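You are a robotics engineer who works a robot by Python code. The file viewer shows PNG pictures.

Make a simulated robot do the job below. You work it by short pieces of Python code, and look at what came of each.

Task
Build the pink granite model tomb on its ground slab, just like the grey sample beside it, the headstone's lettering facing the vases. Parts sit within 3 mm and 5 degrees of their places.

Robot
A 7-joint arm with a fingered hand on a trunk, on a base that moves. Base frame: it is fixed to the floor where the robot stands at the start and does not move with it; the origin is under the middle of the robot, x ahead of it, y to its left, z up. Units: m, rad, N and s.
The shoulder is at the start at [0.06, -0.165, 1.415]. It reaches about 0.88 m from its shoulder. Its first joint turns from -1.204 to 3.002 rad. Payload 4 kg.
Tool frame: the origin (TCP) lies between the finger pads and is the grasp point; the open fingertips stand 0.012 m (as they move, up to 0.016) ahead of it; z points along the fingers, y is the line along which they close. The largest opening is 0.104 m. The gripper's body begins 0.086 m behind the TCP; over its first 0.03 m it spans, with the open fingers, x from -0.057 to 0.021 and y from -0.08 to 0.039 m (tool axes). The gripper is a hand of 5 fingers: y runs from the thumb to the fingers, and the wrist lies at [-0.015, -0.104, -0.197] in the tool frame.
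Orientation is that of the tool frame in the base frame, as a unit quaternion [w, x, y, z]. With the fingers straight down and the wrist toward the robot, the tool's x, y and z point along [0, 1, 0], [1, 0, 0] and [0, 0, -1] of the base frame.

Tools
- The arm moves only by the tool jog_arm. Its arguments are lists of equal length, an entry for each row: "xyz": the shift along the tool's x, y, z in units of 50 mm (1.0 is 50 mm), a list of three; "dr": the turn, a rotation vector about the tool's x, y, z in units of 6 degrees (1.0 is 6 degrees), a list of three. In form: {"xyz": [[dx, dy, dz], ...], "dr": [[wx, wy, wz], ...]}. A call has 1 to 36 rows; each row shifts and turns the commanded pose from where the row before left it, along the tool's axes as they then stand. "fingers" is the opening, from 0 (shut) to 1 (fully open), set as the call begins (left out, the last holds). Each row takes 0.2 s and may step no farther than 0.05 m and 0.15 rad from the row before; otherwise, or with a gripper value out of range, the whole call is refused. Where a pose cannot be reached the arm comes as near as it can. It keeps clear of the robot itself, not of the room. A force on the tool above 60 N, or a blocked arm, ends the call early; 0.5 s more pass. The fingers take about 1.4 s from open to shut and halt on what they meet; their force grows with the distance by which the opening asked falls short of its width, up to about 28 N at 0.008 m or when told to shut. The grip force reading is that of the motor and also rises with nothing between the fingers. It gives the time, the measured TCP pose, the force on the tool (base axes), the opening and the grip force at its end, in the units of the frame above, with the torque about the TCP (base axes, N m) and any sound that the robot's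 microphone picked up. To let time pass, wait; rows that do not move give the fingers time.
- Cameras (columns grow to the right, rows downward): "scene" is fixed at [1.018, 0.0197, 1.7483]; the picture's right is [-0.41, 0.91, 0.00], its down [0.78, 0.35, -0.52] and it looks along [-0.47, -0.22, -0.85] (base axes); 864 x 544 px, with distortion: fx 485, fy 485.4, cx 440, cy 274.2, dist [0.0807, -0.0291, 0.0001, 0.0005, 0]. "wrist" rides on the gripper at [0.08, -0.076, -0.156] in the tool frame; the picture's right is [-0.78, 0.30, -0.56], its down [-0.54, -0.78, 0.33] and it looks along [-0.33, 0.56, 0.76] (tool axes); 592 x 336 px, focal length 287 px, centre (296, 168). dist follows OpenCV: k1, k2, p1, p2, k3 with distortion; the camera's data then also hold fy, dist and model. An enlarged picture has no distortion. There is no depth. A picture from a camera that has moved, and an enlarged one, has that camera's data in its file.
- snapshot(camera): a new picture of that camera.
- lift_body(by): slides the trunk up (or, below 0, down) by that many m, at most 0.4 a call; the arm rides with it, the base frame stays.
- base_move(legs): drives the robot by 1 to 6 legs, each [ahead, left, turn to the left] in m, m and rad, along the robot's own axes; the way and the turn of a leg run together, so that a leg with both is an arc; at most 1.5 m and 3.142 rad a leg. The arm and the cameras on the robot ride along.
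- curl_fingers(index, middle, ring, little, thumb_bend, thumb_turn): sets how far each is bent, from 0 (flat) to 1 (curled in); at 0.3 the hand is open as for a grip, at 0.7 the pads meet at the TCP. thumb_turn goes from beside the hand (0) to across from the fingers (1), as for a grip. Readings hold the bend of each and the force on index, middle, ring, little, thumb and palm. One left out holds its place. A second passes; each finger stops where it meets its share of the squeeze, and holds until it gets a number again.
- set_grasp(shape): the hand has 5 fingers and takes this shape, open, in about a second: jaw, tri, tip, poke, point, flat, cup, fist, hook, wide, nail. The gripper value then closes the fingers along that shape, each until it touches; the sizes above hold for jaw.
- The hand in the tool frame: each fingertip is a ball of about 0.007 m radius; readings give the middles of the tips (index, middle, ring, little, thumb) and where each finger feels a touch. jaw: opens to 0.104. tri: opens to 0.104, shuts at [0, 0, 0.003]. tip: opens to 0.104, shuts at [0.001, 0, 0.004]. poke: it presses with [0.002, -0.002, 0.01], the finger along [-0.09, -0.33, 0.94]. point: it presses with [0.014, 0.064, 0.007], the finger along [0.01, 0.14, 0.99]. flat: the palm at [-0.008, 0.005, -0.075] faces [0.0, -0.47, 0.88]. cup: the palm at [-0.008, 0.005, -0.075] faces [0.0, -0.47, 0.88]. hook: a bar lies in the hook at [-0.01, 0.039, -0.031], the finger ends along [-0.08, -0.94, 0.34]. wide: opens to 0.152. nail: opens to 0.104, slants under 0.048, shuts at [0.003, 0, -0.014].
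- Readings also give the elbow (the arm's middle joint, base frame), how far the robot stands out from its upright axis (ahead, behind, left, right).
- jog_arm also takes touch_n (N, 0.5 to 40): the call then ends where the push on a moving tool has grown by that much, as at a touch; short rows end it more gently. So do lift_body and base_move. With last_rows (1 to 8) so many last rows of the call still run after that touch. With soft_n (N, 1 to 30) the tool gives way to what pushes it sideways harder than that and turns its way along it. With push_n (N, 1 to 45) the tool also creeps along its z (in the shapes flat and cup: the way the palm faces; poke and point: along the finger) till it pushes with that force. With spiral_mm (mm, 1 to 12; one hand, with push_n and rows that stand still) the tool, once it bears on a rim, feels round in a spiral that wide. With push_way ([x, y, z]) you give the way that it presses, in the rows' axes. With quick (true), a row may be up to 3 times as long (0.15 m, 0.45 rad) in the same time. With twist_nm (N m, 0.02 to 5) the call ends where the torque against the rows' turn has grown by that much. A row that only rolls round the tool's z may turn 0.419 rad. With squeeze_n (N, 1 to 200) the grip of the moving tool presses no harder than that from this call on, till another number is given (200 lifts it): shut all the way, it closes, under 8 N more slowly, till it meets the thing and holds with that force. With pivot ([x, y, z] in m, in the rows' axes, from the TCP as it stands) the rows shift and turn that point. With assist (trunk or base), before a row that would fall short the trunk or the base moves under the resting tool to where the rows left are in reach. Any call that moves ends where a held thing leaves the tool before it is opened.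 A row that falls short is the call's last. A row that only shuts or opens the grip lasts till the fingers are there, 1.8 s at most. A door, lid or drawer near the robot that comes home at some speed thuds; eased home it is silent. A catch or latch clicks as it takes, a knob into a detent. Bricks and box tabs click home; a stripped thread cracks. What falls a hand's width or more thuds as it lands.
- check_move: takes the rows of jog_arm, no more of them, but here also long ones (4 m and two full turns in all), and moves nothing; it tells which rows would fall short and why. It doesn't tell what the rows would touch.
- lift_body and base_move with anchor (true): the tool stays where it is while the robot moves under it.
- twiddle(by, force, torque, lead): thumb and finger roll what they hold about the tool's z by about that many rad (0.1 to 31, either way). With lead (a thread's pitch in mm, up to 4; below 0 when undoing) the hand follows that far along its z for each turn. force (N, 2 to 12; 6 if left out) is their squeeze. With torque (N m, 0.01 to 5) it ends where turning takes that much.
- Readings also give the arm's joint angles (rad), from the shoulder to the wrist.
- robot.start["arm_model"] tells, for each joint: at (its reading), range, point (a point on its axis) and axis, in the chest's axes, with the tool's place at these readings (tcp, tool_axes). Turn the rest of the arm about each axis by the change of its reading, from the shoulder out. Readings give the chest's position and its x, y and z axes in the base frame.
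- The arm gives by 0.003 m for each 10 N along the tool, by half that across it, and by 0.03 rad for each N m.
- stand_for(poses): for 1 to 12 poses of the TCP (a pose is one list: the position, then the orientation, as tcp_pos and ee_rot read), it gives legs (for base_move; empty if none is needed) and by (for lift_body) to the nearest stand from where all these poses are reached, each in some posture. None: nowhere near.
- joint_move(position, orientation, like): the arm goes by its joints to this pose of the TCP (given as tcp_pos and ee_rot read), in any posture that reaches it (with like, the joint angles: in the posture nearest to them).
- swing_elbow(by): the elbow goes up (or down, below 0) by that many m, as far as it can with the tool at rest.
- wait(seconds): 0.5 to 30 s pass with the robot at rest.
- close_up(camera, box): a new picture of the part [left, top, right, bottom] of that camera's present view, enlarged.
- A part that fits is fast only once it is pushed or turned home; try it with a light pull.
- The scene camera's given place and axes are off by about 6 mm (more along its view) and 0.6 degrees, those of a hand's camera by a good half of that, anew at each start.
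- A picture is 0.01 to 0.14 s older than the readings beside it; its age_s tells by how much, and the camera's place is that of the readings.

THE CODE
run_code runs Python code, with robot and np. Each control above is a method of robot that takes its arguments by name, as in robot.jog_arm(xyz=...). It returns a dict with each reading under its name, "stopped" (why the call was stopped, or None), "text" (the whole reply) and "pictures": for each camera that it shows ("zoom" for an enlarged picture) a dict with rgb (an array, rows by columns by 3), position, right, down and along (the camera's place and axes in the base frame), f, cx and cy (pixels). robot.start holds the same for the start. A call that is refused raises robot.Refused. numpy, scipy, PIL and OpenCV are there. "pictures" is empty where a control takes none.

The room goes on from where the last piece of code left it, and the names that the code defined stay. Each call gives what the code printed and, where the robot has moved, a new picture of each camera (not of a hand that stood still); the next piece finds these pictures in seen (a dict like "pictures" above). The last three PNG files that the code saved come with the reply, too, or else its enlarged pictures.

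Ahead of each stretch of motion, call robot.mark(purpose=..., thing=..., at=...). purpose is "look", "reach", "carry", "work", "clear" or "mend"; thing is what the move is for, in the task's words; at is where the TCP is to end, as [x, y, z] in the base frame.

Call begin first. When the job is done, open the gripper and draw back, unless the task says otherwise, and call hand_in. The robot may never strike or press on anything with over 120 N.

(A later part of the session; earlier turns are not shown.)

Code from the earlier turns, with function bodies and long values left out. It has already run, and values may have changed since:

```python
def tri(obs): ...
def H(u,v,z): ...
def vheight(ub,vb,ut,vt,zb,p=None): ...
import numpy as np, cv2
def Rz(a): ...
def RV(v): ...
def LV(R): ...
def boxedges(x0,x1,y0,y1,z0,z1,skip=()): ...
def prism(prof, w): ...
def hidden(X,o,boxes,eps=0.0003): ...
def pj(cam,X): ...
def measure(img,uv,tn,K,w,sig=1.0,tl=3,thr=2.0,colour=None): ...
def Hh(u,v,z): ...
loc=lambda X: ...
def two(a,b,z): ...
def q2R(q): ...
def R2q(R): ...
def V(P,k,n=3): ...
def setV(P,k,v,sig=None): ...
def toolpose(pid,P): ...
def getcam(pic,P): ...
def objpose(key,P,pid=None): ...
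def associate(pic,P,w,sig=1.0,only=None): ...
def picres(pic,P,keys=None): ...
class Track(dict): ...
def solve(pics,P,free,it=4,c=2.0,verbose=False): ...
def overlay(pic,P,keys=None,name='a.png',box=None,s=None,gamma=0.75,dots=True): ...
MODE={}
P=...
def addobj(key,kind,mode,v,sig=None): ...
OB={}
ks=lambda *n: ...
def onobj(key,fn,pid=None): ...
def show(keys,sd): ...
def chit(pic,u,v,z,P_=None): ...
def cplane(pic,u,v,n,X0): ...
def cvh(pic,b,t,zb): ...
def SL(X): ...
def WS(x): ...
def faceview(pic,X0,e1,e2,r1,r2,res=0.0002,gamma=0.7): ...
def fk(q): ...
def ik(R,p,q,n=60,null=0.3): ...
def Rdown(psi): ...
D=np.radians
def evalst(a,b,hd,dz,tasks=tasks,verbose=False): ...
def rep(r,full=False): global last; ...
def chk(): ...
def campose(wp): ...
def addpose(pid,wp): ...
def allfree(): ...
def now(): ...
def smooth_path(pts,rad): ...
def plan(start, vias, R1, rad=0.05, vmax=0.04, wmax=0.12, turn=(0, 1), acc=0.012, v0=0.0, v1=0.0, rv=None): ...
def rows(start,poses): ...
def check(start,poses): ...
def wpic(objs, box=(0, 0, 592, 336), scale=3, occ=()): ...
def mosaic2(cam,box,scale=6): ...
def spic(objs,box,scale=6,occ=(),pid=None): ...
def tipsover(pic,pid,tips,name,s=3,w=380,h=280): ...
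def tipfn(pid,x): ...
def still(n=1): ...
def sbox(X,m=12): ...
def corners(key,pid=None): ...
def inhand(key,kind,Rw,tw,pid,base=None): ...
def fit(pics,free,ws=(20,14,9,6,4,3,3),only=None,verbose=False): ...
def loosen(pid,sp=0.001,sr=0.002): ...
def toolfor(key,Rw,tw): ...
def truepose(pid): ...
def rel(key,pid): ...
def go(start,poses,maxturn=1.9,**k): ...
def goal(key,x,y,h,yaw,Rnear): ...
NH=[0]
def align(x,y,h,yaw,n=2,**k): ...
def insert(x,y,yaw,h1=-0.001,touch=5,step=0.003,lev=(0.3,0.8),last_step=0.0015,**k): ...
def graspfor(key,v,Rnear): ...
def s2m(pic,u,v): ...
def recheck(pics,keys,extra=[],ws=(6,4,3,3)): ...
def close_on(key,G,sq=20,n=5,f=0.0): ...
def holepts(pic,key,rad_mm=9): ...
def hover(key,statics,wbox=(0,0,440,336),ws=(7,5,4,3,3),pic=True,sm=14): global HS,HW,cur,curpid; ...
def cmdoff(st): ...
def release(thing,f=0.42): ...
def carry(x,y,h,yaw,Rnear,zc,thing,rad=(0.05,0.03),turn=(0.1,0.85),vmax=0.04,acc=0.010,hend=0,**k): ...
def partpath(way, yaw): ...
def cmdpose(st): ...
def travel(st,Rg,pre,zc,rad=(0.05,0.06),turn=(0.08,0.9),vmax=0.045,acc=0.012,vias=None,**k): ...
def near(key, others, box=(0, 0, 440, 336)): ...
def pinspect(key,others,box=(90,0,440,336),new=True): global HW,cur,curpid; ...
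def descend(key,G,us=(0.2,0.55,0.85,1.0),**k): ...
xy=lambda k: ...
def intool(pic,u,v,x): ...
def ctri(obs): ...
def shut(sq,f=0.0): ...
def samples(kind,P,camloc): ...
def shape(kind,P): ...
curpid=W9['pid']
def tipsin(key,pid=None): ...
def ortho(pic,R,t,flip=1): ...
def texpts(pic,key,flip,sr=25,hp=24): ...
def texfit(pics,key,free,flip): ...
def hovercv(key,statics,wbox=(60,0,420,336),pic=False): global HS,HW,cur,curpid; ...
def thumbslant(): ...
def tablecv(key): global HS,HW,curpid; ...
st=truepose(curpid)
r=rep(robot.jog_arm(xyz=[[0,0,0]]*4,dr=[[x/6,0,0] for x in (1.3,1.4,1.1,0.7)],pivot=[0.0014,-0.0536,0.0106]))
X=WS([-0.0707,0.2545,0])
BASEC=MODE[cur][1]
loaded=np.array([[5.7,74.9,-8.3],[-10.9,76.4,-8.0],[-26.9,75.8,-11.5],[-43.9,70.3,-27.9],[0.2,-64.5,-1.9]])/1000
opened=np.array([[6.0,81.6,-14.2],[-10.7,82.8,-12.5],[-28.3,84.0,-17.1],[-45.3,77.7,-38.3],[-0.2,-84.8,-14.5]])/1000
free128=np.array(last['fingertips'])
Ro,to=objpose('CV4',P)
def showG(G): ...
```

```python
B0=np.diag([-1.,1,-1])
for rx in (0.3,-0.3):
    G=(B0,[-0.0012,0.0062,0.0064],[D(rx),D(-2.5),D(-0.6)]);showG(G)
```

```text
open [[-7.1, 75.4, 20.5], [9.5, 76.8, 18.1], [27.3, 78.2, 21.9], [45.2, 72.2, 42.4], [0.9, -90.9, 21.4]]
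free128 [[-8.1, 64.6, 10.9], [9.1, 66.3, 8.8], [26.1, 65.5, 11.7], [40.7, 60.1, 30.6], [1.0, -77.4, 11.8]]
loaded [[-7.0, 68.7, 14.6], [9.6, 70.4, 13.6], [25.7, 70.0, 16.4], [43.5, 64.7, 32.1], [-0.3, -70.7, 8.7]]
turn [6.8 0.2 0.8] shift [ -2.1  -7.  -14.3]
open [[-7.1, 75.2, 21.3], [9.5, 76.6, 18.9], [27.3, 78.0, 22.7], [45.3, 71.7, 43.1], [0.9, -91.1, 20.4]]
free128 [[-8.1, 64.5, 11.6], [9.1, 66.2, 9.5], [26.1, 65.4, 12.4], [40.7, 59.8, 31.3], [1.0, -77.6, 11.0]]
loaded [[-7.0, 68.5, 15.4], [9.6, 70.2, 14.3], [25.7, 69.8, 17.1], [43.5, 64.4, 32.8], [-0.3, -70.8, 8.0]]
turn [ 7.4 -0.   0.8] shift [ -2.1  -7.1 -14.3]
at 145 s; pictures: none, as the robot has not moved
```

```python
G=(B0,[-0.0012,0.0062,0.0068],[D(-0.5),D(-2.5),D(-0.6)])
st=truepose(curpid);Rg,g=graspfor('CV4',G,st[0]);rv=LV(Rg@st[0].T)
robot.mark(purpose='mend',thing='cover slab',at=g.tolist())
ps=[(RV(rv*u)@st[0],st[1]+(g-st[1])*u) for u in(0.03,0.22,0.55,0.85,1.0)]
r=go(st,ps,maxturn=0.2,fingers=1.0)
tablecv('CV4');print(SL(objpose('CV4',P)[1]),np.degrees(P['CV4_2']-P['slab_2']));showG(G)
```

```text
t 146.3 stop None tcp [0.5463, -0.302, 0.8665] [-0.02, 0.21, 0.978, 0.009] F [-0.5, -0.1, -0.3] T [0.01, 0.01, -0.02] w 0.1518 g 0.0 ff [0.0, 0.0, 0.0, 0.0, 0.0, 0.0]
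 rows 5 off mm [ 1.46 -0.19  1.34] mrad [ 2.   1.8 -1.2] SL [-0.0716  0.2441  0.0081] q [0.25, 1.122, -0.846, 1.887, 1.436, -0.707, -0.756] trunk [-0.831, 0.079]
patches [57, 46]
fit [{'CV4': 52}, {'CV4': 57}] [0.52, 0.17]
CV4_0=549.20(0.07) CV4_1=-297.65(0.06) CV4_2=-429.21(0.73) nr54_0=0.99(1.39) nr54_1=-2.50(1.51) nr54_2=-0.34(1.16) np54_0=-1.32(0.09) np54_1=0.18(0.11) np54_2=-1.06(0.14)
part in tool [-1.1  6.1  7.1] [-0.7 -2.5 -0.5]
tips in part frame [[-6.9, 75.3, 23.8], [9.5, 76.6, 20.2], [27.1, 77.3, 23.9], [45.4, 69.6, 42.4], [0.8, -90.2, 21.3]]
[-0.0714  0.25    0.    ] -6.889138117487911
open [[-7.1, 75.1, 22.0], [9.5, 76.5, 19.6], [27.3, 77.9, 23.4], [45.3, 71.6, 43.8], [0.9, -91.2, 20.5]]
free128 [[-8.1, 64.4, 12.2], [9.1, 66.2, 10.2], [26.1, 65.4, 13.0], [40.7, 59.6, 31.9], [1.0, -77.6, 11.1]]
loaded [[-6.9, 68.5, 16.0], [9.6, 70.2, 15.0], [25.8, 69.7, 17.8], [43.5, 64.3, 33.4], [-0.3, -70.8, 8.1]]
turn [-0.2  0.   0.1] shift [-0.1  0.  -0.3]
at 146 s; pictures: scene, wrist, a.png
```

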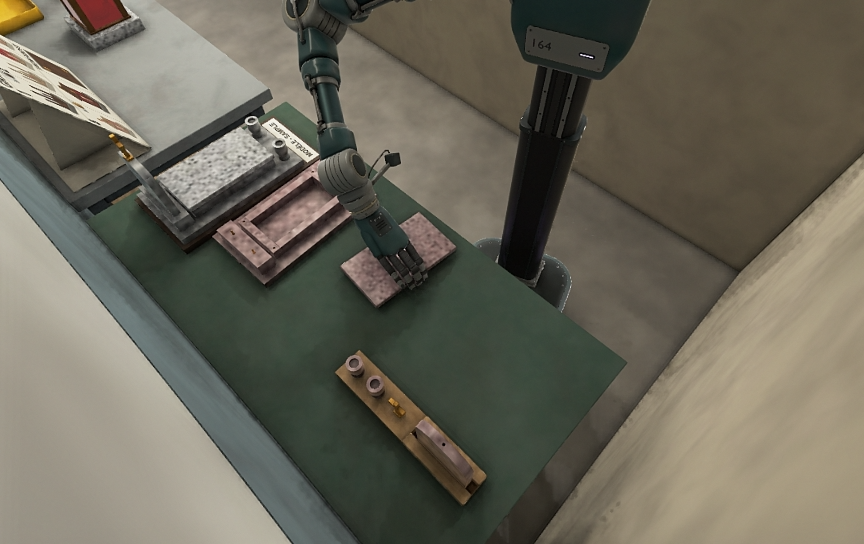

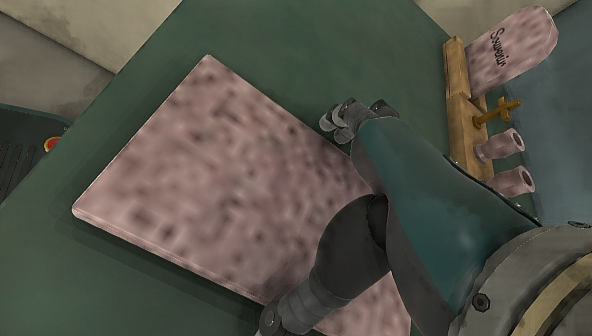

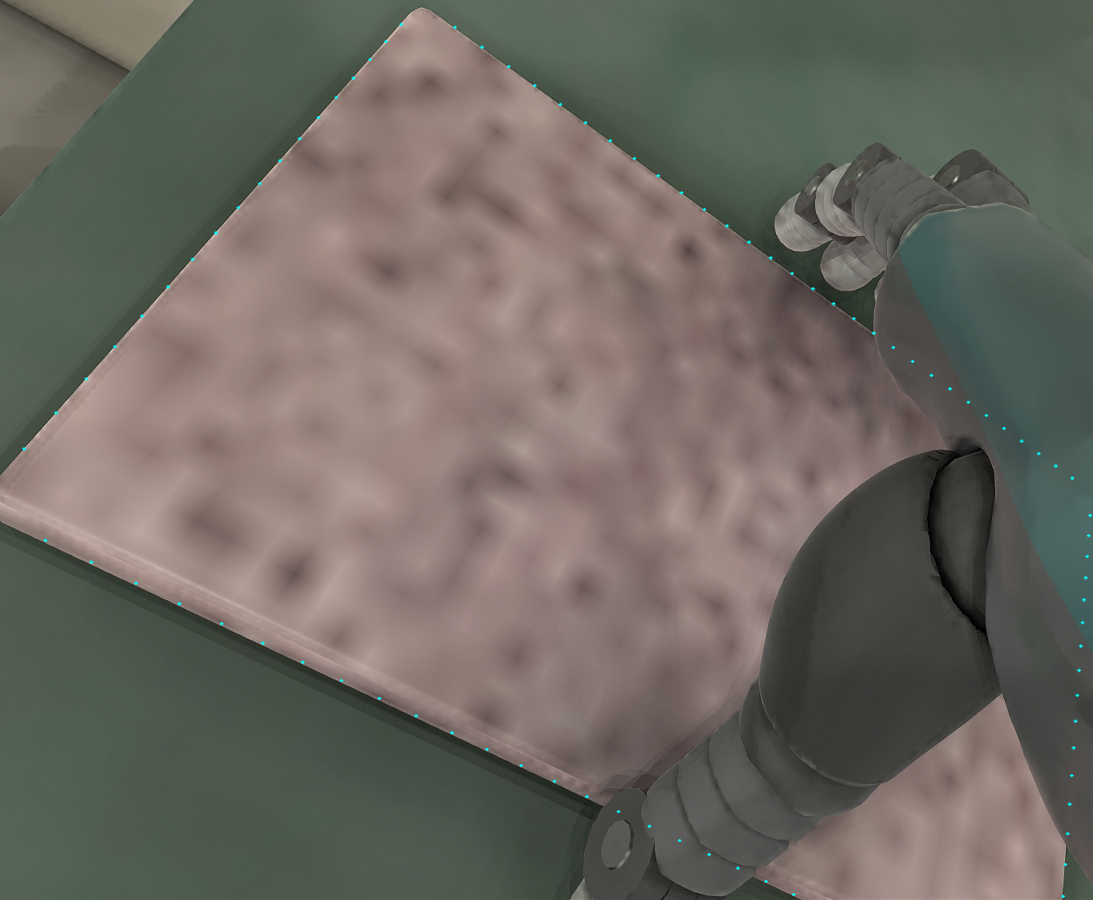

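```python
r=rep(robot.jog_arm(**still(3),fingers=0.6,squeeze_n=200))
print(r['bend'],r['fingertips'],r.get('touch'),r.get('mean force'))
tablecv('CV4');print(SL(objpose('CV4',P)[1]),np.degrees(P['CV4_2']-P['slab_2']));thumbslant()
```

```text
t 147.9 stop None tcp [0.5483, -0.2994, 0.8694] [-0.02, 0.207, 0.978, 0.014] F [2.0, 1.9, 2.1] T [0.41, -0.11, 0.04] w 0.1273 g 27.8 ff [16.9, 8.8, 5.0, 0.0, 26.4, 0.1]
[0.22, 0.23, 0.22, 0.25, 0.0, 1.0] [[0.0058, 0.0716, -0.0061], [-0.0107, 0.0705, -0.0027], [-0.0272, 0.072, -0.0067], [-0.0434, 0.0619, -0.0215], [-0.0003, -0.0679, -0.0025]] [[0.0067, 0.0674, -0.0103], [-0.011, 0.067, -0.0031], [-0.0279, 0.0668, -0.0105], None, [0.0001, -0.0604, -0.0133]] [0.78, 2.0, 2.66]
patches [54, 46]
fit [{'CV4': 53}, {'CV4': 57}] [0.59, 0.19]
CV4_0=549.19(0.07) CV4_1=-297.66(0.06) CV4_2=-429.25(0.73) nr55_0=1.29(1.46) nr55_1=-2.81(1.57) nr55_2=0.17(1.14) np55_0=0.17(0.09) np55_1=0.60(0.11) np55_2=0.02(0.14)
part in tool [-1.1  2.9  8.6] [-1.3 -2.5 -0.6]
tips in part frame [[-7.0, 68.3, 16.6], [9.3, 67.5, 12.4], [26.0, 69.0, 15.7], [42.9, 58.8, 29.6], [0.4, -71.0, 9.4]]
touch in part frame [[-7.7, 64.0, 20.7], [9.7, 63.9, 12.7], [26.9, 63.8, 19.4], None, [0.4, -63.8, 20.4]]
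[-0.0714  0.25    0.    ] -6.891650723140201
at 148 s; pictures: scene, wrist, a.png, b.png
```

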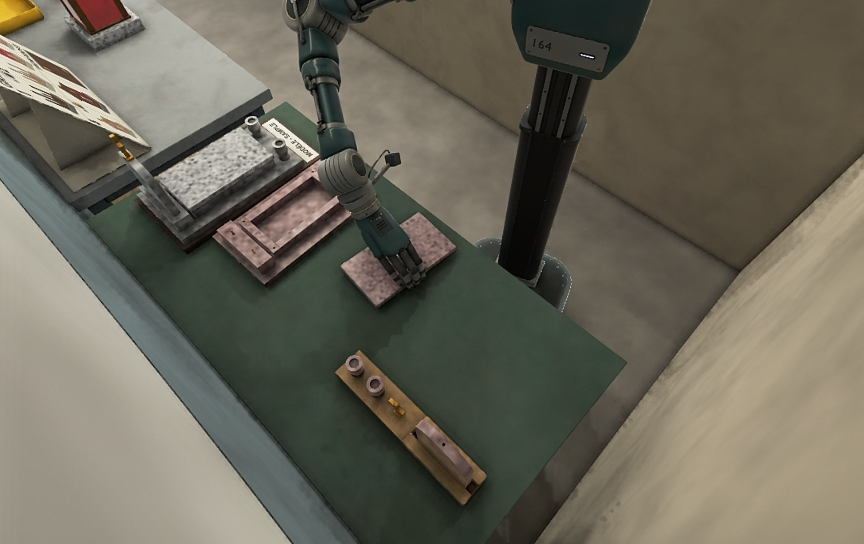

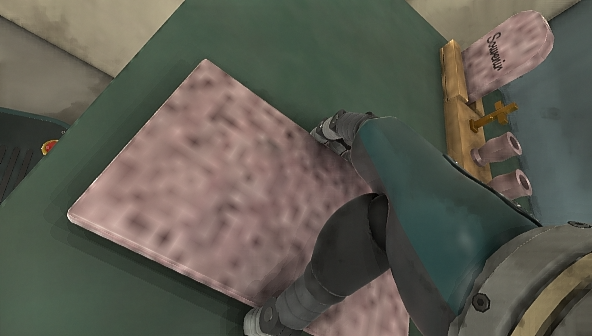

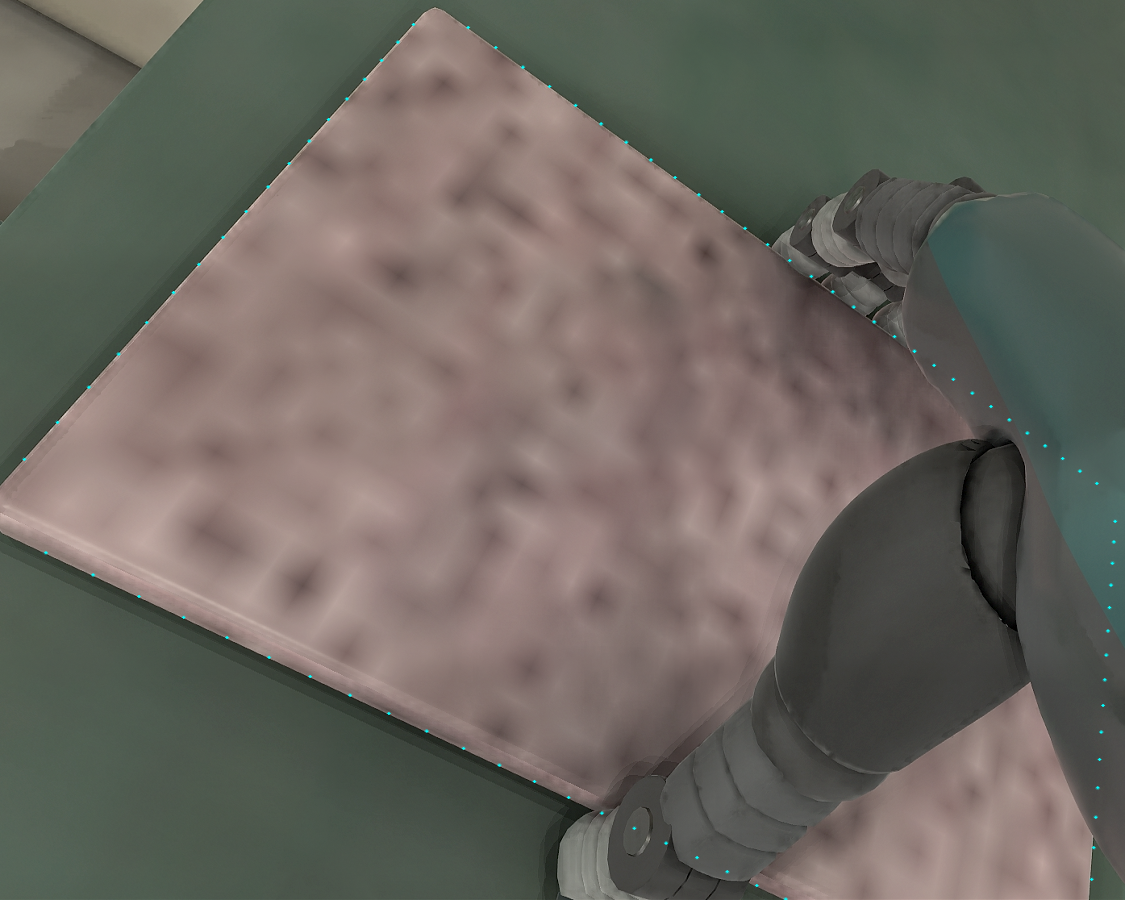

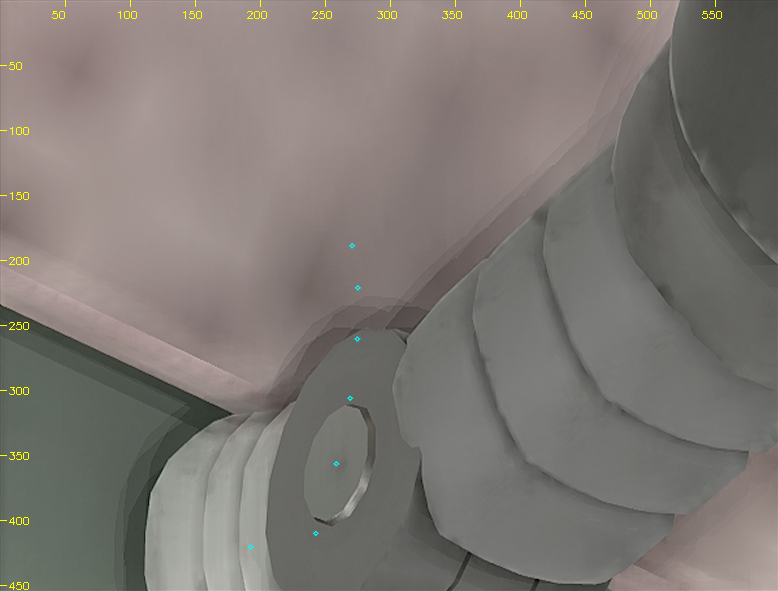

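```python
R,t=truepose(curpid);Ro,to=objpose('CV4',P)
addobj('hCV#32','cover',('hand',B0),np.r_[R.T@(to-t),LV(B0.T@R.T@Ro)],[0.004]*3+[0.05]*3);cur='hCV#32';NH[0]=32;rel(cur,curpid)
st=truepose(curpid);v0=V(P,cur+'_',6).copy()
robot.mark(purpose='carry',thing='cover slab',at=WS([0,0,P['sH']+0.023]).tolist())
ps=[(st[0],st[1]+[0,0,z]) for z in (0.0015,0.0035,0.0055,0.0075,0.009)]
r=go(st,ps,maxturn=0.2)
print(r['fingertips'],r.get('touch'),r['bend'])
hovercv(cur,[]);print('change in hand',((V(P,cur+'_',6)-v0)*1000).round(1))
```

```text
part on slab mm [-71.45 249.99 -15.81] yaw -6.89 roll -0.00 pitch -0.00 deg
t 149.3 stop None tcp [0.5468, -0.3012, 0.8716] [-0.023, 0.21, 0.977, 0.009] F [0.3, 1.1, -10.6] T [0.1, 0.07, -0.05] w 0.124 g 28.1 ff [16.9, 8.8, 3.3, 0.0, 27.7, 0.1]
 rows 5 off mm [-0.72 -0.36 -6.37] mrad [-9.5 10.1 -2.7] SL [-0.0731  0.2465  0.0112] q [0.251, 1.129, -0.845, 1.904, 1.433, -0.714, -0.737] trunk [-0.831, 0.079]
[[0.0061, 0.0698, -0.004], [-0.011, 0.0691, -0.0018], [-0.0268, 0.0701, -0.0056], [-0.0434, 0.0619, -0.0215], [-0.0002, -0.0695, -0.0033]] [[0.006, 0.0648, -0.0062], [-0.0105, 0.0648, -0.0016], [-0.0268, 0.0646, -0.0077], None, [-0.0006, -0.0624, -0.0132]] [0.24, 0.25, 0.23, 0.25, 0.0, 0.99]
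patches [52, 46]
fit [{'hCV#33': 53}, {'hCV#33': 60}] [0.49, 0.2]
hCV#33_0=-1.24(0.05) hCV#33_1=0.43(0.10) hCV#33_2=9.92(0.18) hCV#33_3=-43.42(2.02) hCV#33_4=-49.30(1.85) hCV#33_5=-17.16(1.02) nr56_0=1.27(1.75) nr56_1=-1.35(1.74) nr56_2=-0.82(1.37) np56_0=-1.07(0.29) np56_1=-0.88(0.21) np56_2=0.24(0.51)
 part on slab mm [-73.05 245.75 -14.37] yaw -7.41 roll -1.81 pitch -0.06 deg
tips in part frame [[-7.8, 68.6, 17.3], [9.2, 68.3, 14.2], [25.2, 69.4, 17.3], [42.7, 60.8, 32.0], [0.7, -70.4, 10.2]]
touch in part frame [[-7.5, 63.5, 19.3], [8.8, 64.0, 13.9], [25.4, 63.8, 19.1], None, [1.5, -63.8, 20.3]]
change in hand [ -0.1  -2.4   1.4 -20.3  -5.4  -6.1]
at 149 s; pictures: scene, wrist, a.png
```

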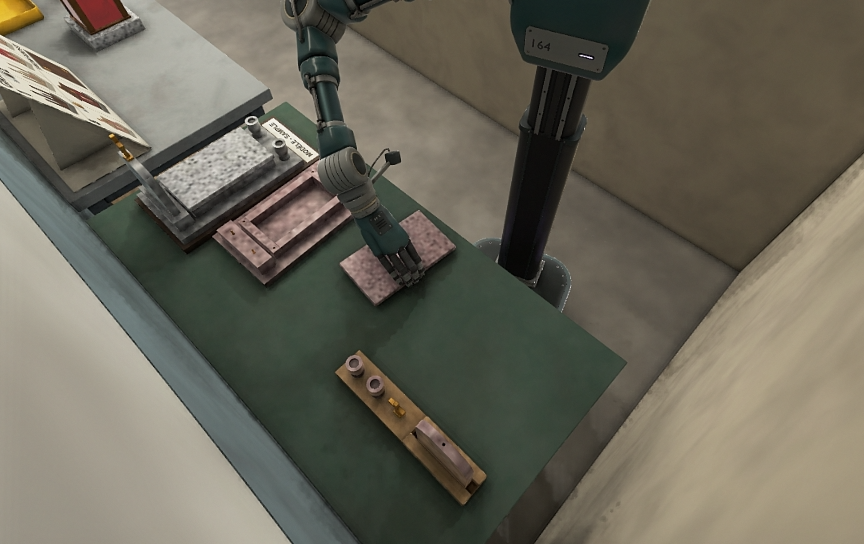

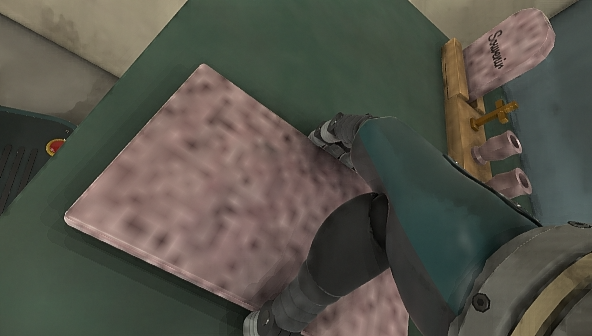

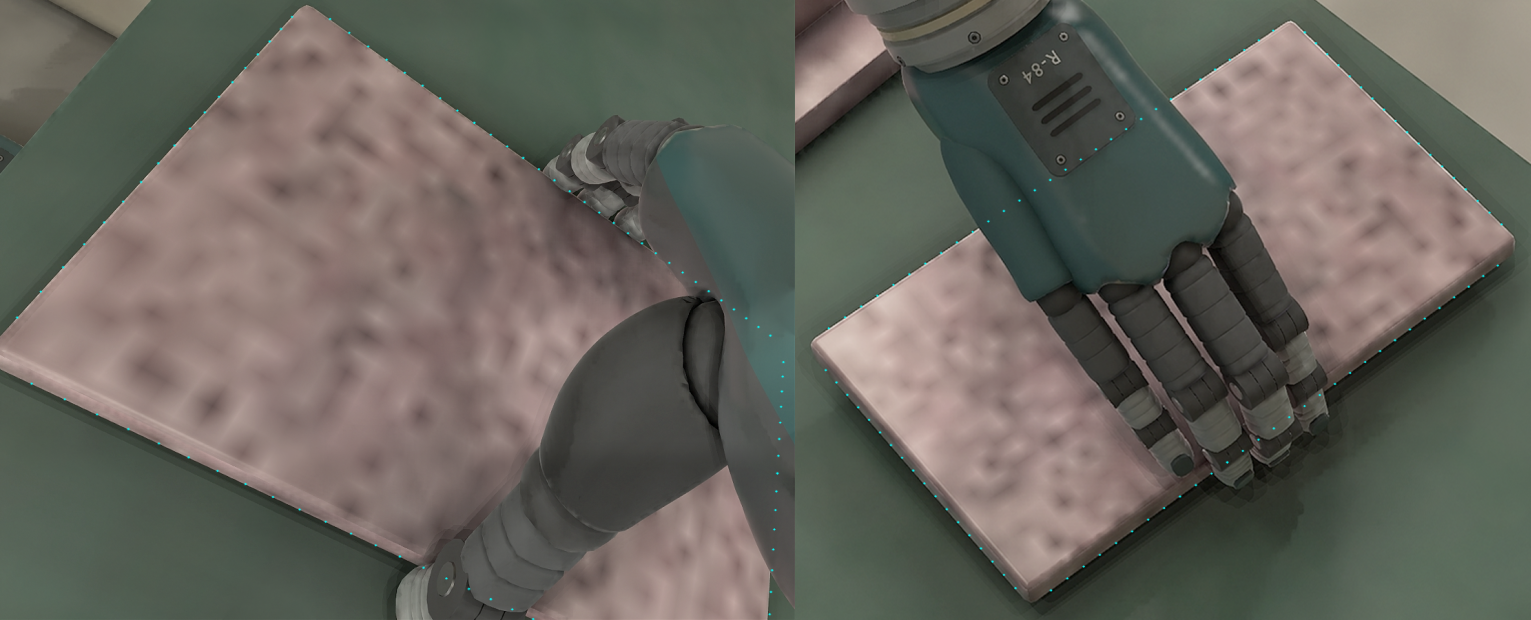

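```python
v0=V(P,cur+'_',6).copy()
st,ps=partpath([(-0.073,0.2455,-0.0125,D(-1.4),0),(-0.073,0.245,-0.009,D(-0.9),0),(-0.073,0.244,-0.005,D(-0.4),0),(-0.073,0.243,-0.0025,0,0)],D(-7.3))
r=go(st,ps,maxturn=0.2)
print(r['fingertips'],r.get('touch'),r['bend'])
hovercv(cur,[]);print('change in hand',((V(P,cur+'_',6)-v0)*1000).round(1))
```

```text
t 150.5 stop None tcp [0.546, -0.3044, 0.8887] [-0.02, 0.205, 0.978, 0.024] F [-0.9, -0.5, -12.6] T [-0.01, 0.0, -0.01] w 0.1239 g 28.0 ff [16.7, 7.5, 2.2, 0.1, 26.6, 0.0]
 rows 4 off mm [ 1.11 -0.1   5.45] mrad [-2.3  5.3  5.4] SL [-0.0728  0.2425  0.0287] q [0.239, 1.171, -0.819, 1.934, 1.508, -0.7, -0.78] trunk [-0.831, 0.079]
[[0.0057, 0.0684, -0.0041], [-0.011, 0.0691, -0.0018], [-0.0268, 0.0701, -0.0056], [-0.0434, 0.0619, -0.0215], [-0.0007, -0.069, -0.0045]] [[0.0069, 0.0639, -0.0056], [-0.0107, 0.064, -0.0018], [-0.027, 0.0646, -0.0087], None, [-0.0012, -0.0633, -0.0128]] [0.24, 0.25, 0.23, 0.25, 0.0, 1.0]
patches [53, 48]
fit [{'hCV#34': 52}, {'hCV#34': 58}] [0.52, 0.21]
hCV#34_0=-2.84(0.05) hCV#34_1=0.08(0.10) hCV#34_2=10.11(0.17) hCV#34_3=-49.20(1.97) hCV#34_4=-106.16(1.80) hCV#34_5=-0.64(1.02) nr57_0=1.34(1.72) nr57_1=-1.70(1.73) nr57_2=-0.71(1.34) np57_0=-0.94(0.30) np57_1=0.31(0.22) np57_2=-0.29(0.52)
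 part on slab mm [-71.39 242.73   2.36] yaw -6.13 roll -0.44 pitch -3.11 deg
tips in part frame [[-6.8, 67.5, 18.4], [9.5, 68.4, 14.4], [25.6, 69.2, 16.5], [43.8, 60.3, 30.1], [-0.7, -69.7, 11.3]]
touch in part frame [[-7.9, 62.9, 19.8], [9.2, 63.3, 14.1], [26.1, 63.6, 19.3], None, [0.7, -64.4, 19.8]]
change in hand [ -1.6  -0.4   0.2  -5.8 -56.9  16.5]
at 150 s; pictures: scene, wrist, a.png
```

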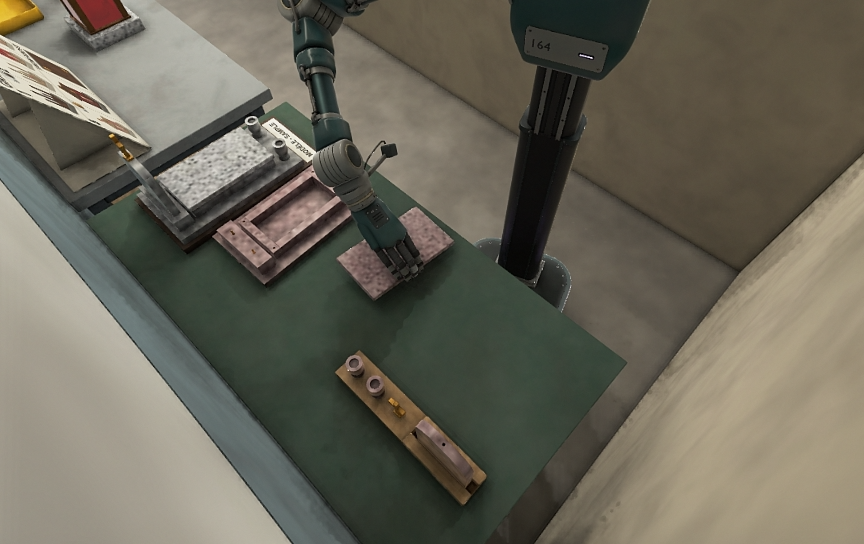

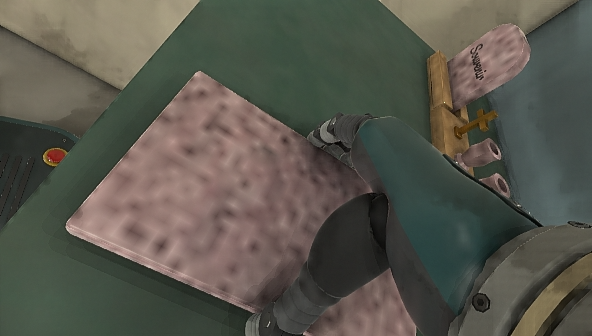

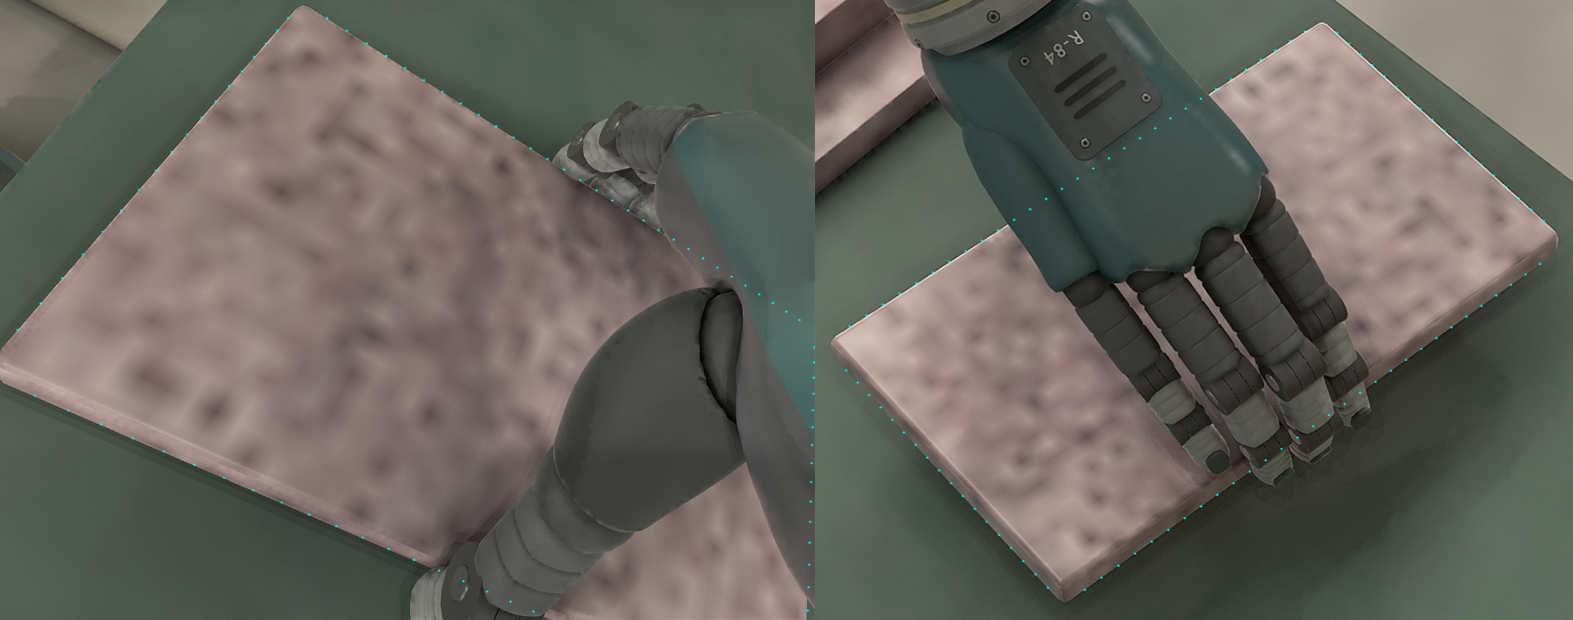

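```python
v0=V(P,cur+'_',6).copy()
r=rep(robot.wait(seconds=0.5));print(r['fingertips'],r.get('touch'),r['bend'])
hovercv(cur,[]);print('change in hand',((V(P,cur+'_',6)-v0)*1000).round(2))
```

```text
t 151.0 stop None tcp [0.5462, -0.3046, 0.8884] [-0.021, 0.205, 0.978, 0.023] F [-0.8, 0.5, -12.3] T [0.0, 0.0, 0.0] w 0.1238 g 28.0 ff [16.5, 7.1, 1.8, 0.1, 25.1, 0.1]
[[0.0056, 0.0694, -0.004], [-0.011, 0.0691, -0.0018], [-0.0268, 0.0701, -0.0056], [-0.0434, 0.0619, -0.0215], [0.0004, -0.0695, -0.0045]] [[0.0061, 0.0633, -0.0061], [-0.0109, 0.0634, -0.0018], [-0.0268, 0.0642, -0.0076], None, [-0.0001, -0.0626, -0.0131]] [0.25, 0.25, 0.23, 0.25, 0.0, 0.99]
patches [52, 46]
fit [{'hCV#35': 50}, {'hCV#35': 58}] [0.54, 0.24]
hCV#35_0=-2.59(0.05) hCV#35_1=-0.38(0.11) hCV#35_2=10.10(0.20) hCV#35_3=-50.27(2.02) hCV#35_4=-113.65(1.94) hCV#35_5=-5.89(1.05) nr58_0=1.09(1.75) nr58_1=-1.61(1.75) nr58_2=-0.11(1.37) np58_0=-0.98(0.31) np58_1=0.20(0.22) np58_2=-0.07(0.52)
 part on slab mm [-71.46 242.     2.16] yaw -6.41 roll -0.53 pitch -3.53 deg
tips in part frame [[-6.7, 68.9, 18.4], [9.5, 68.9, 14.4], [25.6, 69.8, 16.4], [43.9, 61.0, 29.9], [-1.1, -69.8, 11.3]]
touch in part frame [[-7.0, 62.7, 20.3], [9.4, 63.2, 14.1], [25.9, 63.8, 18.1], None, [0.4, -63.3, 20.2]]
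change in hand [ 0.25 -0.46 -0.01 -1.07 -7.49 -5.25]
at 151 s; pictures: scene, wrist, a.png
```

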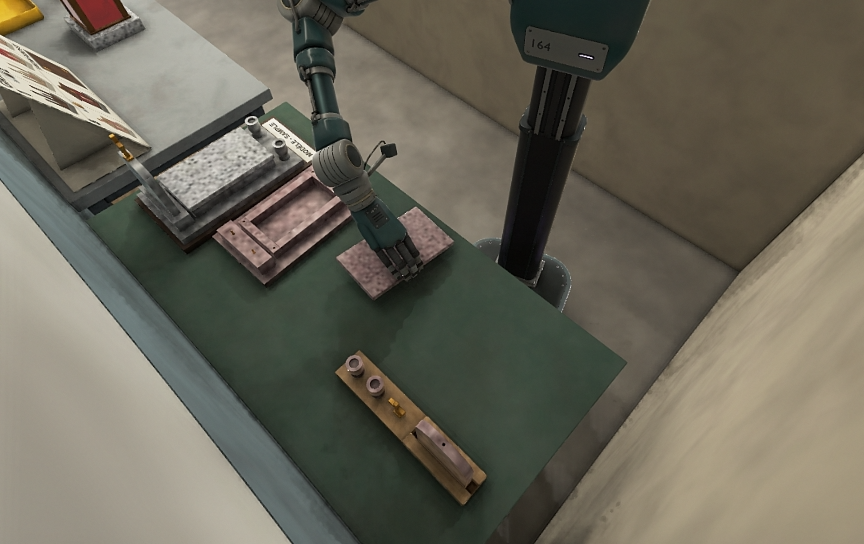

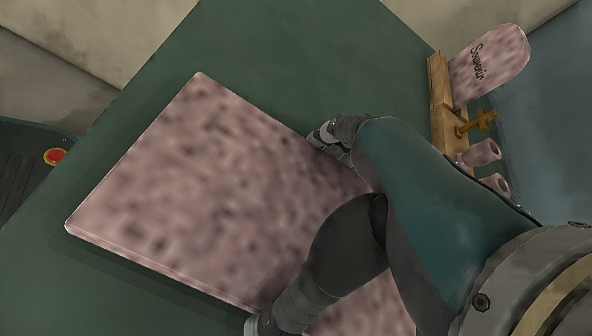

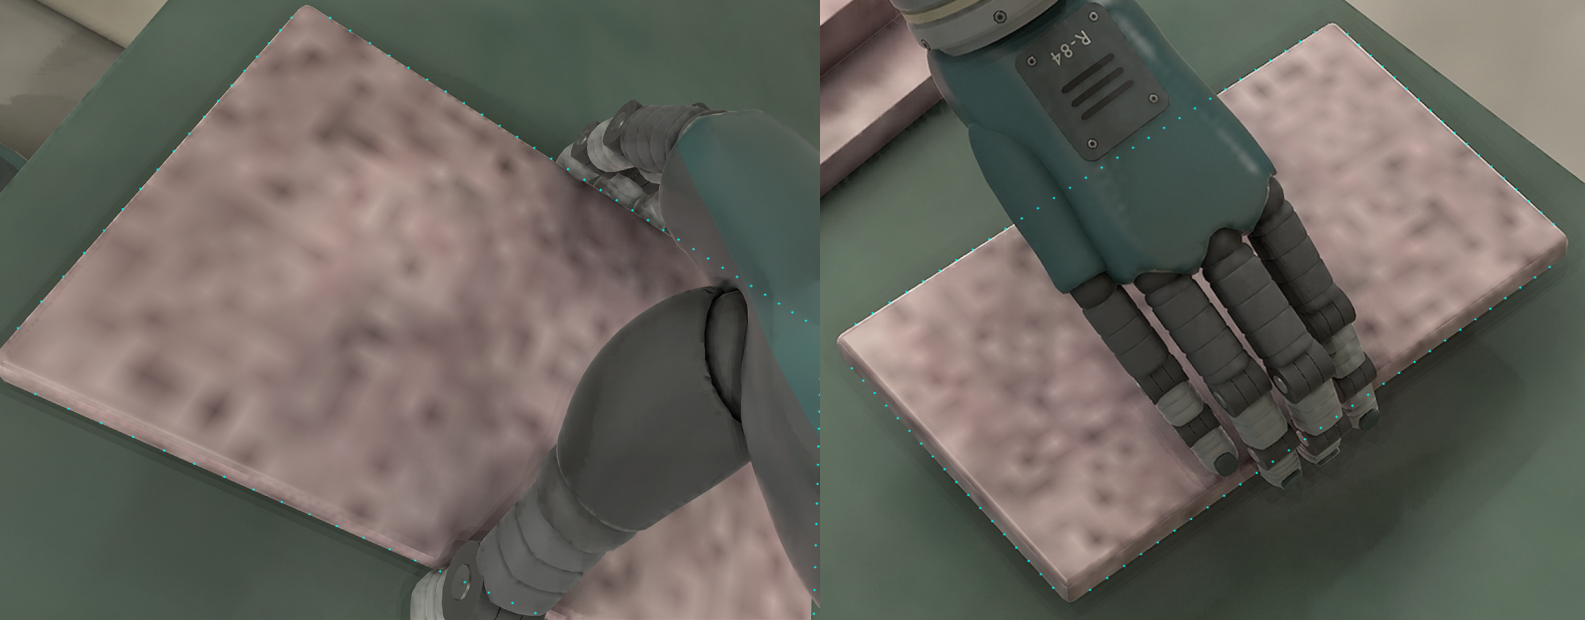

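```python
st=truepose(curpid);sc=cmdpose(st);v0=V(P,cur+'_',6).copy()
Rs=objpose('slab',P)[0]
Rt,pt=toolfor(cur,Rs@RV([0,D(0.5),0]),WS([-0.001,0,P['sH']+0.034]));print(np.degrees(LV(Rt@st[0].T)),SL(pt))
off=sc[1]-st[1];zc=pt[2]+0.005
robot.mark(purpose='carry',thing='cover slab',at=(pt-[0,0,0.0195]).tolist())
v1=st[1]+(pt-st[1])*0.2;v1[2]=zc;v2=st[1]+(pt-st[1])*0.8;v2[2]=zc
ps=plan(st,[v1,v2,pt],Rt,rad=[0.025,0.02],vmax=0.036,acc=0.009,turn=(0.02,0.6))
for R,p in ps:
    v=V(P,cur+'_',6);print(((SL(p+R@v[:3])-[0,0,P['sH']])*1000).round(1),end=' ')
r=go(st,ps,maxturn=0.3);print(r['fingertips'],r.get('touch'),r['bend'])
hovercv(cur,['slab','PLs']);print('change in hand',((V(P,cur+'_',6)-v0)*1000).round(2))
```

```text
commanded - true mm [ 0.43 -0.55 -0.47] mrad [-4.6 -4.1 -2.5]
[1.9291 3.5751 6.4233] [-0.0023 -0.0001  0.0602]
[-70.4 238.4   4.9] [-67.6 228.8  12.2] [-63.1 213.3  24.1] [-56.3 189.5  36.3] [-47.2 158.   39. ] [-37.9 126.   39. ] [-28.6  94.1  39. ] [-19.3  62.2  39. ] [-11.4  35.5  37.6] [-5.8 16.3 35.7] [-2.3  4.5 34.5] [-1.  0. 34.] t 154.2 stop None tcp [0.5394, -0.5573, 0.9198] [-0.053, 0.152, 0.986, 0.035] F [-0.2, -0.4, -12.5] T [0.0, 0.02, -0.02] w 0.124 g 27.9 ff [16.2, 6.9, 2.1, 0.0, 24.9, 0.0]
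 rows 12 off mm [-0.94 -0.59  0.5 ] mrad [-1.5 -5.1 -1.9] SL [-0.003  -0.001   0.0607] q [0.161, 1.358, -0.586, 1.316, 2.215, -1.215, -1.689] trunk [-0.831, 0.079]
[[0.0056, 0.0694, -0.004], [-0.011, 0.0691, -0.0018], [-0.0279, 0.0695, -0.0066], [-0.0434, 0.0619, -0.0215], [-0.0008, -0.0699, -0.0032]] [[0.0061, 0.0648, -0.0049], [-0.0101, 0.0638, -0.0025], [-0.0274, 0.0642, -0.0074], None, [0.0002, -0.0636, -0.0121]] [0.25, 0.25, 0.24, 0.25, 0.0, 0.99]
fit [{'slab': 44}] [0.28]
patches [53, 48]
fit [{'hCV#36': 46, 'slab': 43}, {'hCV#36': 75}] [0.35, 0.43]
hCV#36_0=-3.35(0.05) hCV#36_1=-0.44(0.09) hCV#36_2=11.18(0.17) hCV#36_3=-48.76(1.81) hCV#36_4=-134.75(1.54) hCV#36_5=-8.99(0.93) nr59_0=2.49(1.46) nr59_1=1.58(1.19) nr59_2=0.72(1.20) np59_0=1.54(0.12) np59_1=-0.11(0.13) np59_2=0.14(0.25)
 part on slab mm [ 0.45 -0.47 33.48] yaw -0.28 roll 0.20 pitch -0.88 deg
tips in part frame [[-7.2, 68.9, 19.7], [8.9, 68.9, 15.2], [26.3, 69.3, 17.7], [43.7, 61.2, 30.0], [-0.2, -70.1, 11.2]]
touch in part frame [[-7.6, 64.3, 20.4], [8.2, 63.6, 15.8], [26.0, 64.0, 18.3], None, [-0.0, -64.2, 20.4]]
change in hand [ -0.76  -0.06   1.08   1.51 -21.1   -3.1 ]
at 154 s; pictures: scene, wrist, a.png
```

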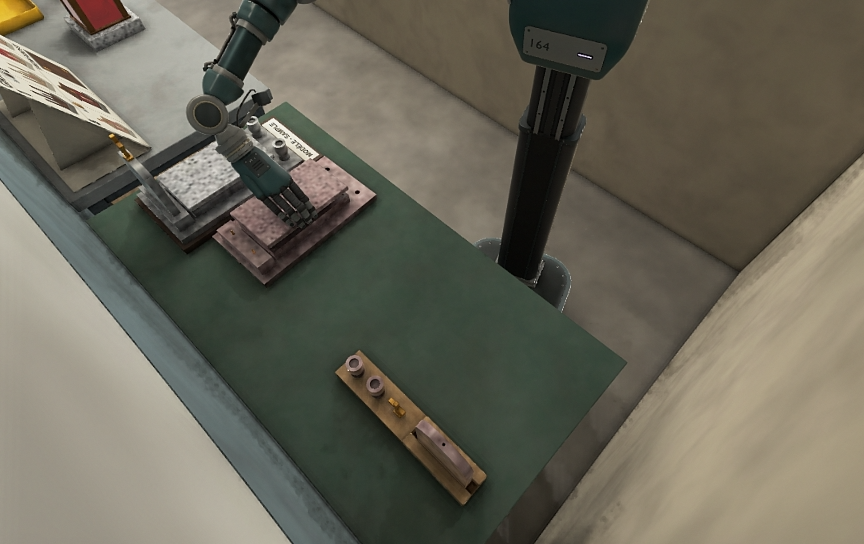

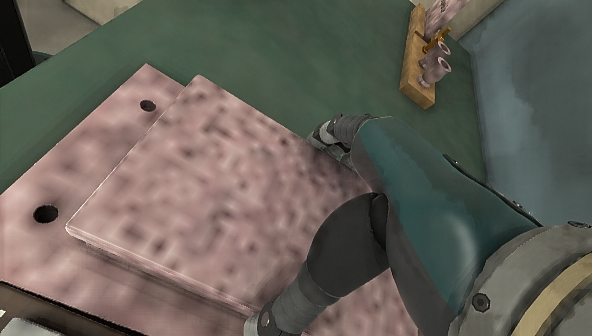

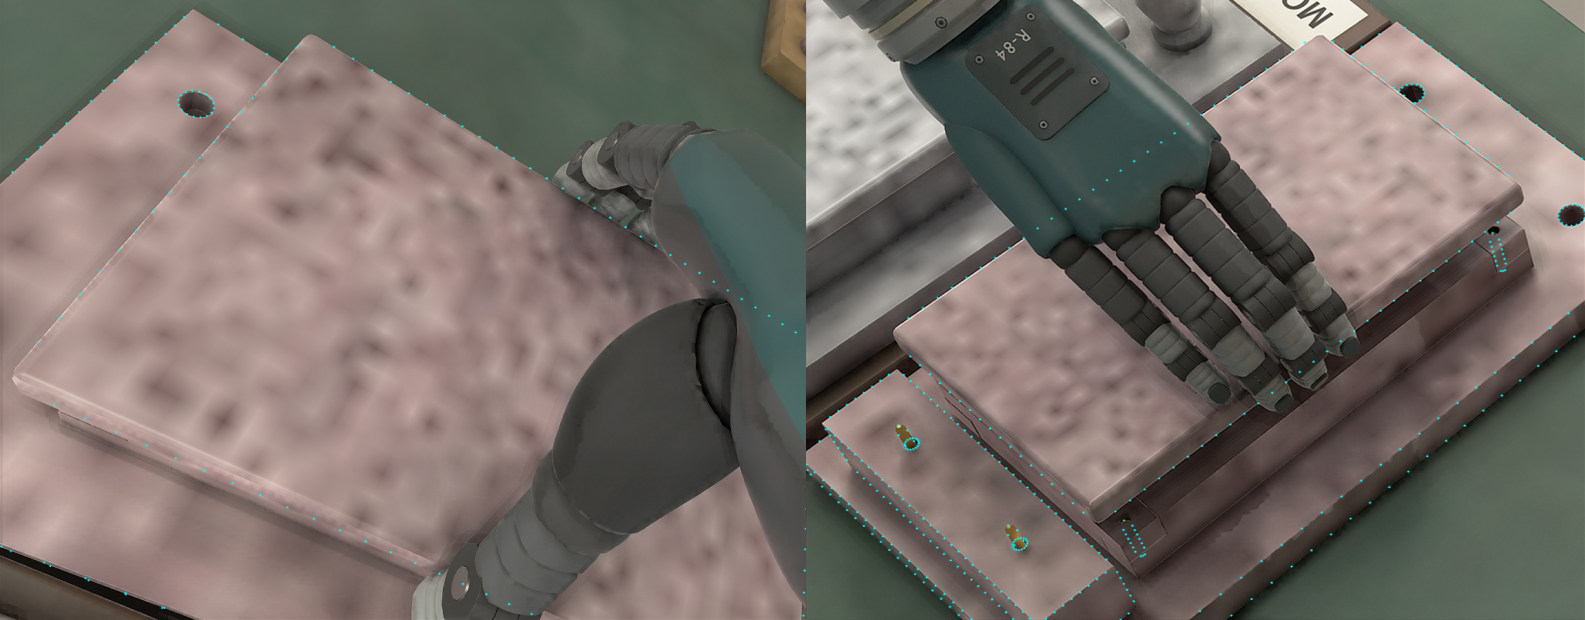

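```python
print(P['Lr_1'],P['Ll_1'],P['Sb_0'],P['Sf_0']);v0=V(P,cur+'_',6).copy()
st,ps=partpath([(-0.0003,0.0001,h/1000,0,D(p)) for h,p in((30,-0.2),(26,0.2),(22,0.3),(18.5,0.3),(16,0.3),(14,0.3),(12.5,0.3),(11,0.3),(10,0.3))],0.0)
r=go(st,ps,maxturn=0.2,touch_n=9);print(r['fingertips'],r.get('touch'),r['bend'])
hovercv(cur,['slab']);print('change in hand',((V(P,cur+'_',6)-v0)*1000).round(2))
```

```text
-0.05105544416443369 0.051397957723766416 0.0956270596661936 -0.0964
t 156.7 stop stopped in row 9: the force on the tool changed by as much as was asked; the commanded pose now lies on the row's line, as far along as the tool got tcp [0.5395, -0.5569, 0.9028] [-0.065, 0.148, 0.986, 0.033] F [1.1, 2.6, -8.1] T [0.0, -0.01, -0.03] w 0.1244 g 28.0 ff [17.1, 5.5, 3.0, 0.0, 24.1, 0.0]
 rows 9 off mm [-0.55 -0.48  5.39] mrad [-2.4 -1.4  3.3] SL [-0.0024 -0.0007  0.0427] q [0.208, 1.299, -0.621, 1.253, 2.169, -1.248, -1.696] trunk [-0.832, 0.078]
[[0.0054, 0.0675, -0.003], [-0.0108, 0.0684, -0.0021], [-0.027, 0.0694, -0.0046], [-0.0434, 0.0619, -0.0215], [0.0003, -0.0705, -0.0045]] [[0.0066, 0.0639, -0.0047], [-0.0108, 0.0638, -0.0027], [-0.0263, 0.0638, -0.008], None, [0.0003, -0.0633, -0.0125]] [0.25, 0.25, 0.24, 0.25, 0.0, 0.99]
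fit [{'slab': 44}] [0.29]
patches [54, 50]
fit [{'hCV#37': 48, 'slab': 44}, {'hCV#37': 77}] [0.4, 0.42]
hCV#37_0=-3.24(0.05) hCV#37_1=-0.95(0.09) hCV#37_2=11.21(0.16) hCV#37_3=-51.04(1.81) hCV#37_4=-138.68(1.58) hCV#37_5=-8.69(0.90) nr60_0=1.16(1.49) nr60_1=0.84(1.28) nr60_2=-1.10(1.14) np60_0=0.15(0.11) np60_1=0.78(0.11) np60_2=0.14(0.25)
 part on slab mm [-0.88 -0.25 15.5 ] yaw 0.15 roll -0.19 pitch 0.02 deg
tips in part frame [[-6.9, 67.5, 18.8], [9.0, 68.7, 15.7], [25.4, 69.7, 16.0], [44.0, 61.6, 30.0], [-1.0, -70.3, 12.4]]
touch in part frame [[-7.9, 63.8, 20.4], [9.1, 64.1, 16.0], [25.2, 64.0, 19.1], None, [0.1, -63.5, 20.7]]
change in hand [ 0.11 -0.51  0.03 -2.28 -3.93  0.3 ]
at 157 s; pictures: scene, wrist, a.png
```

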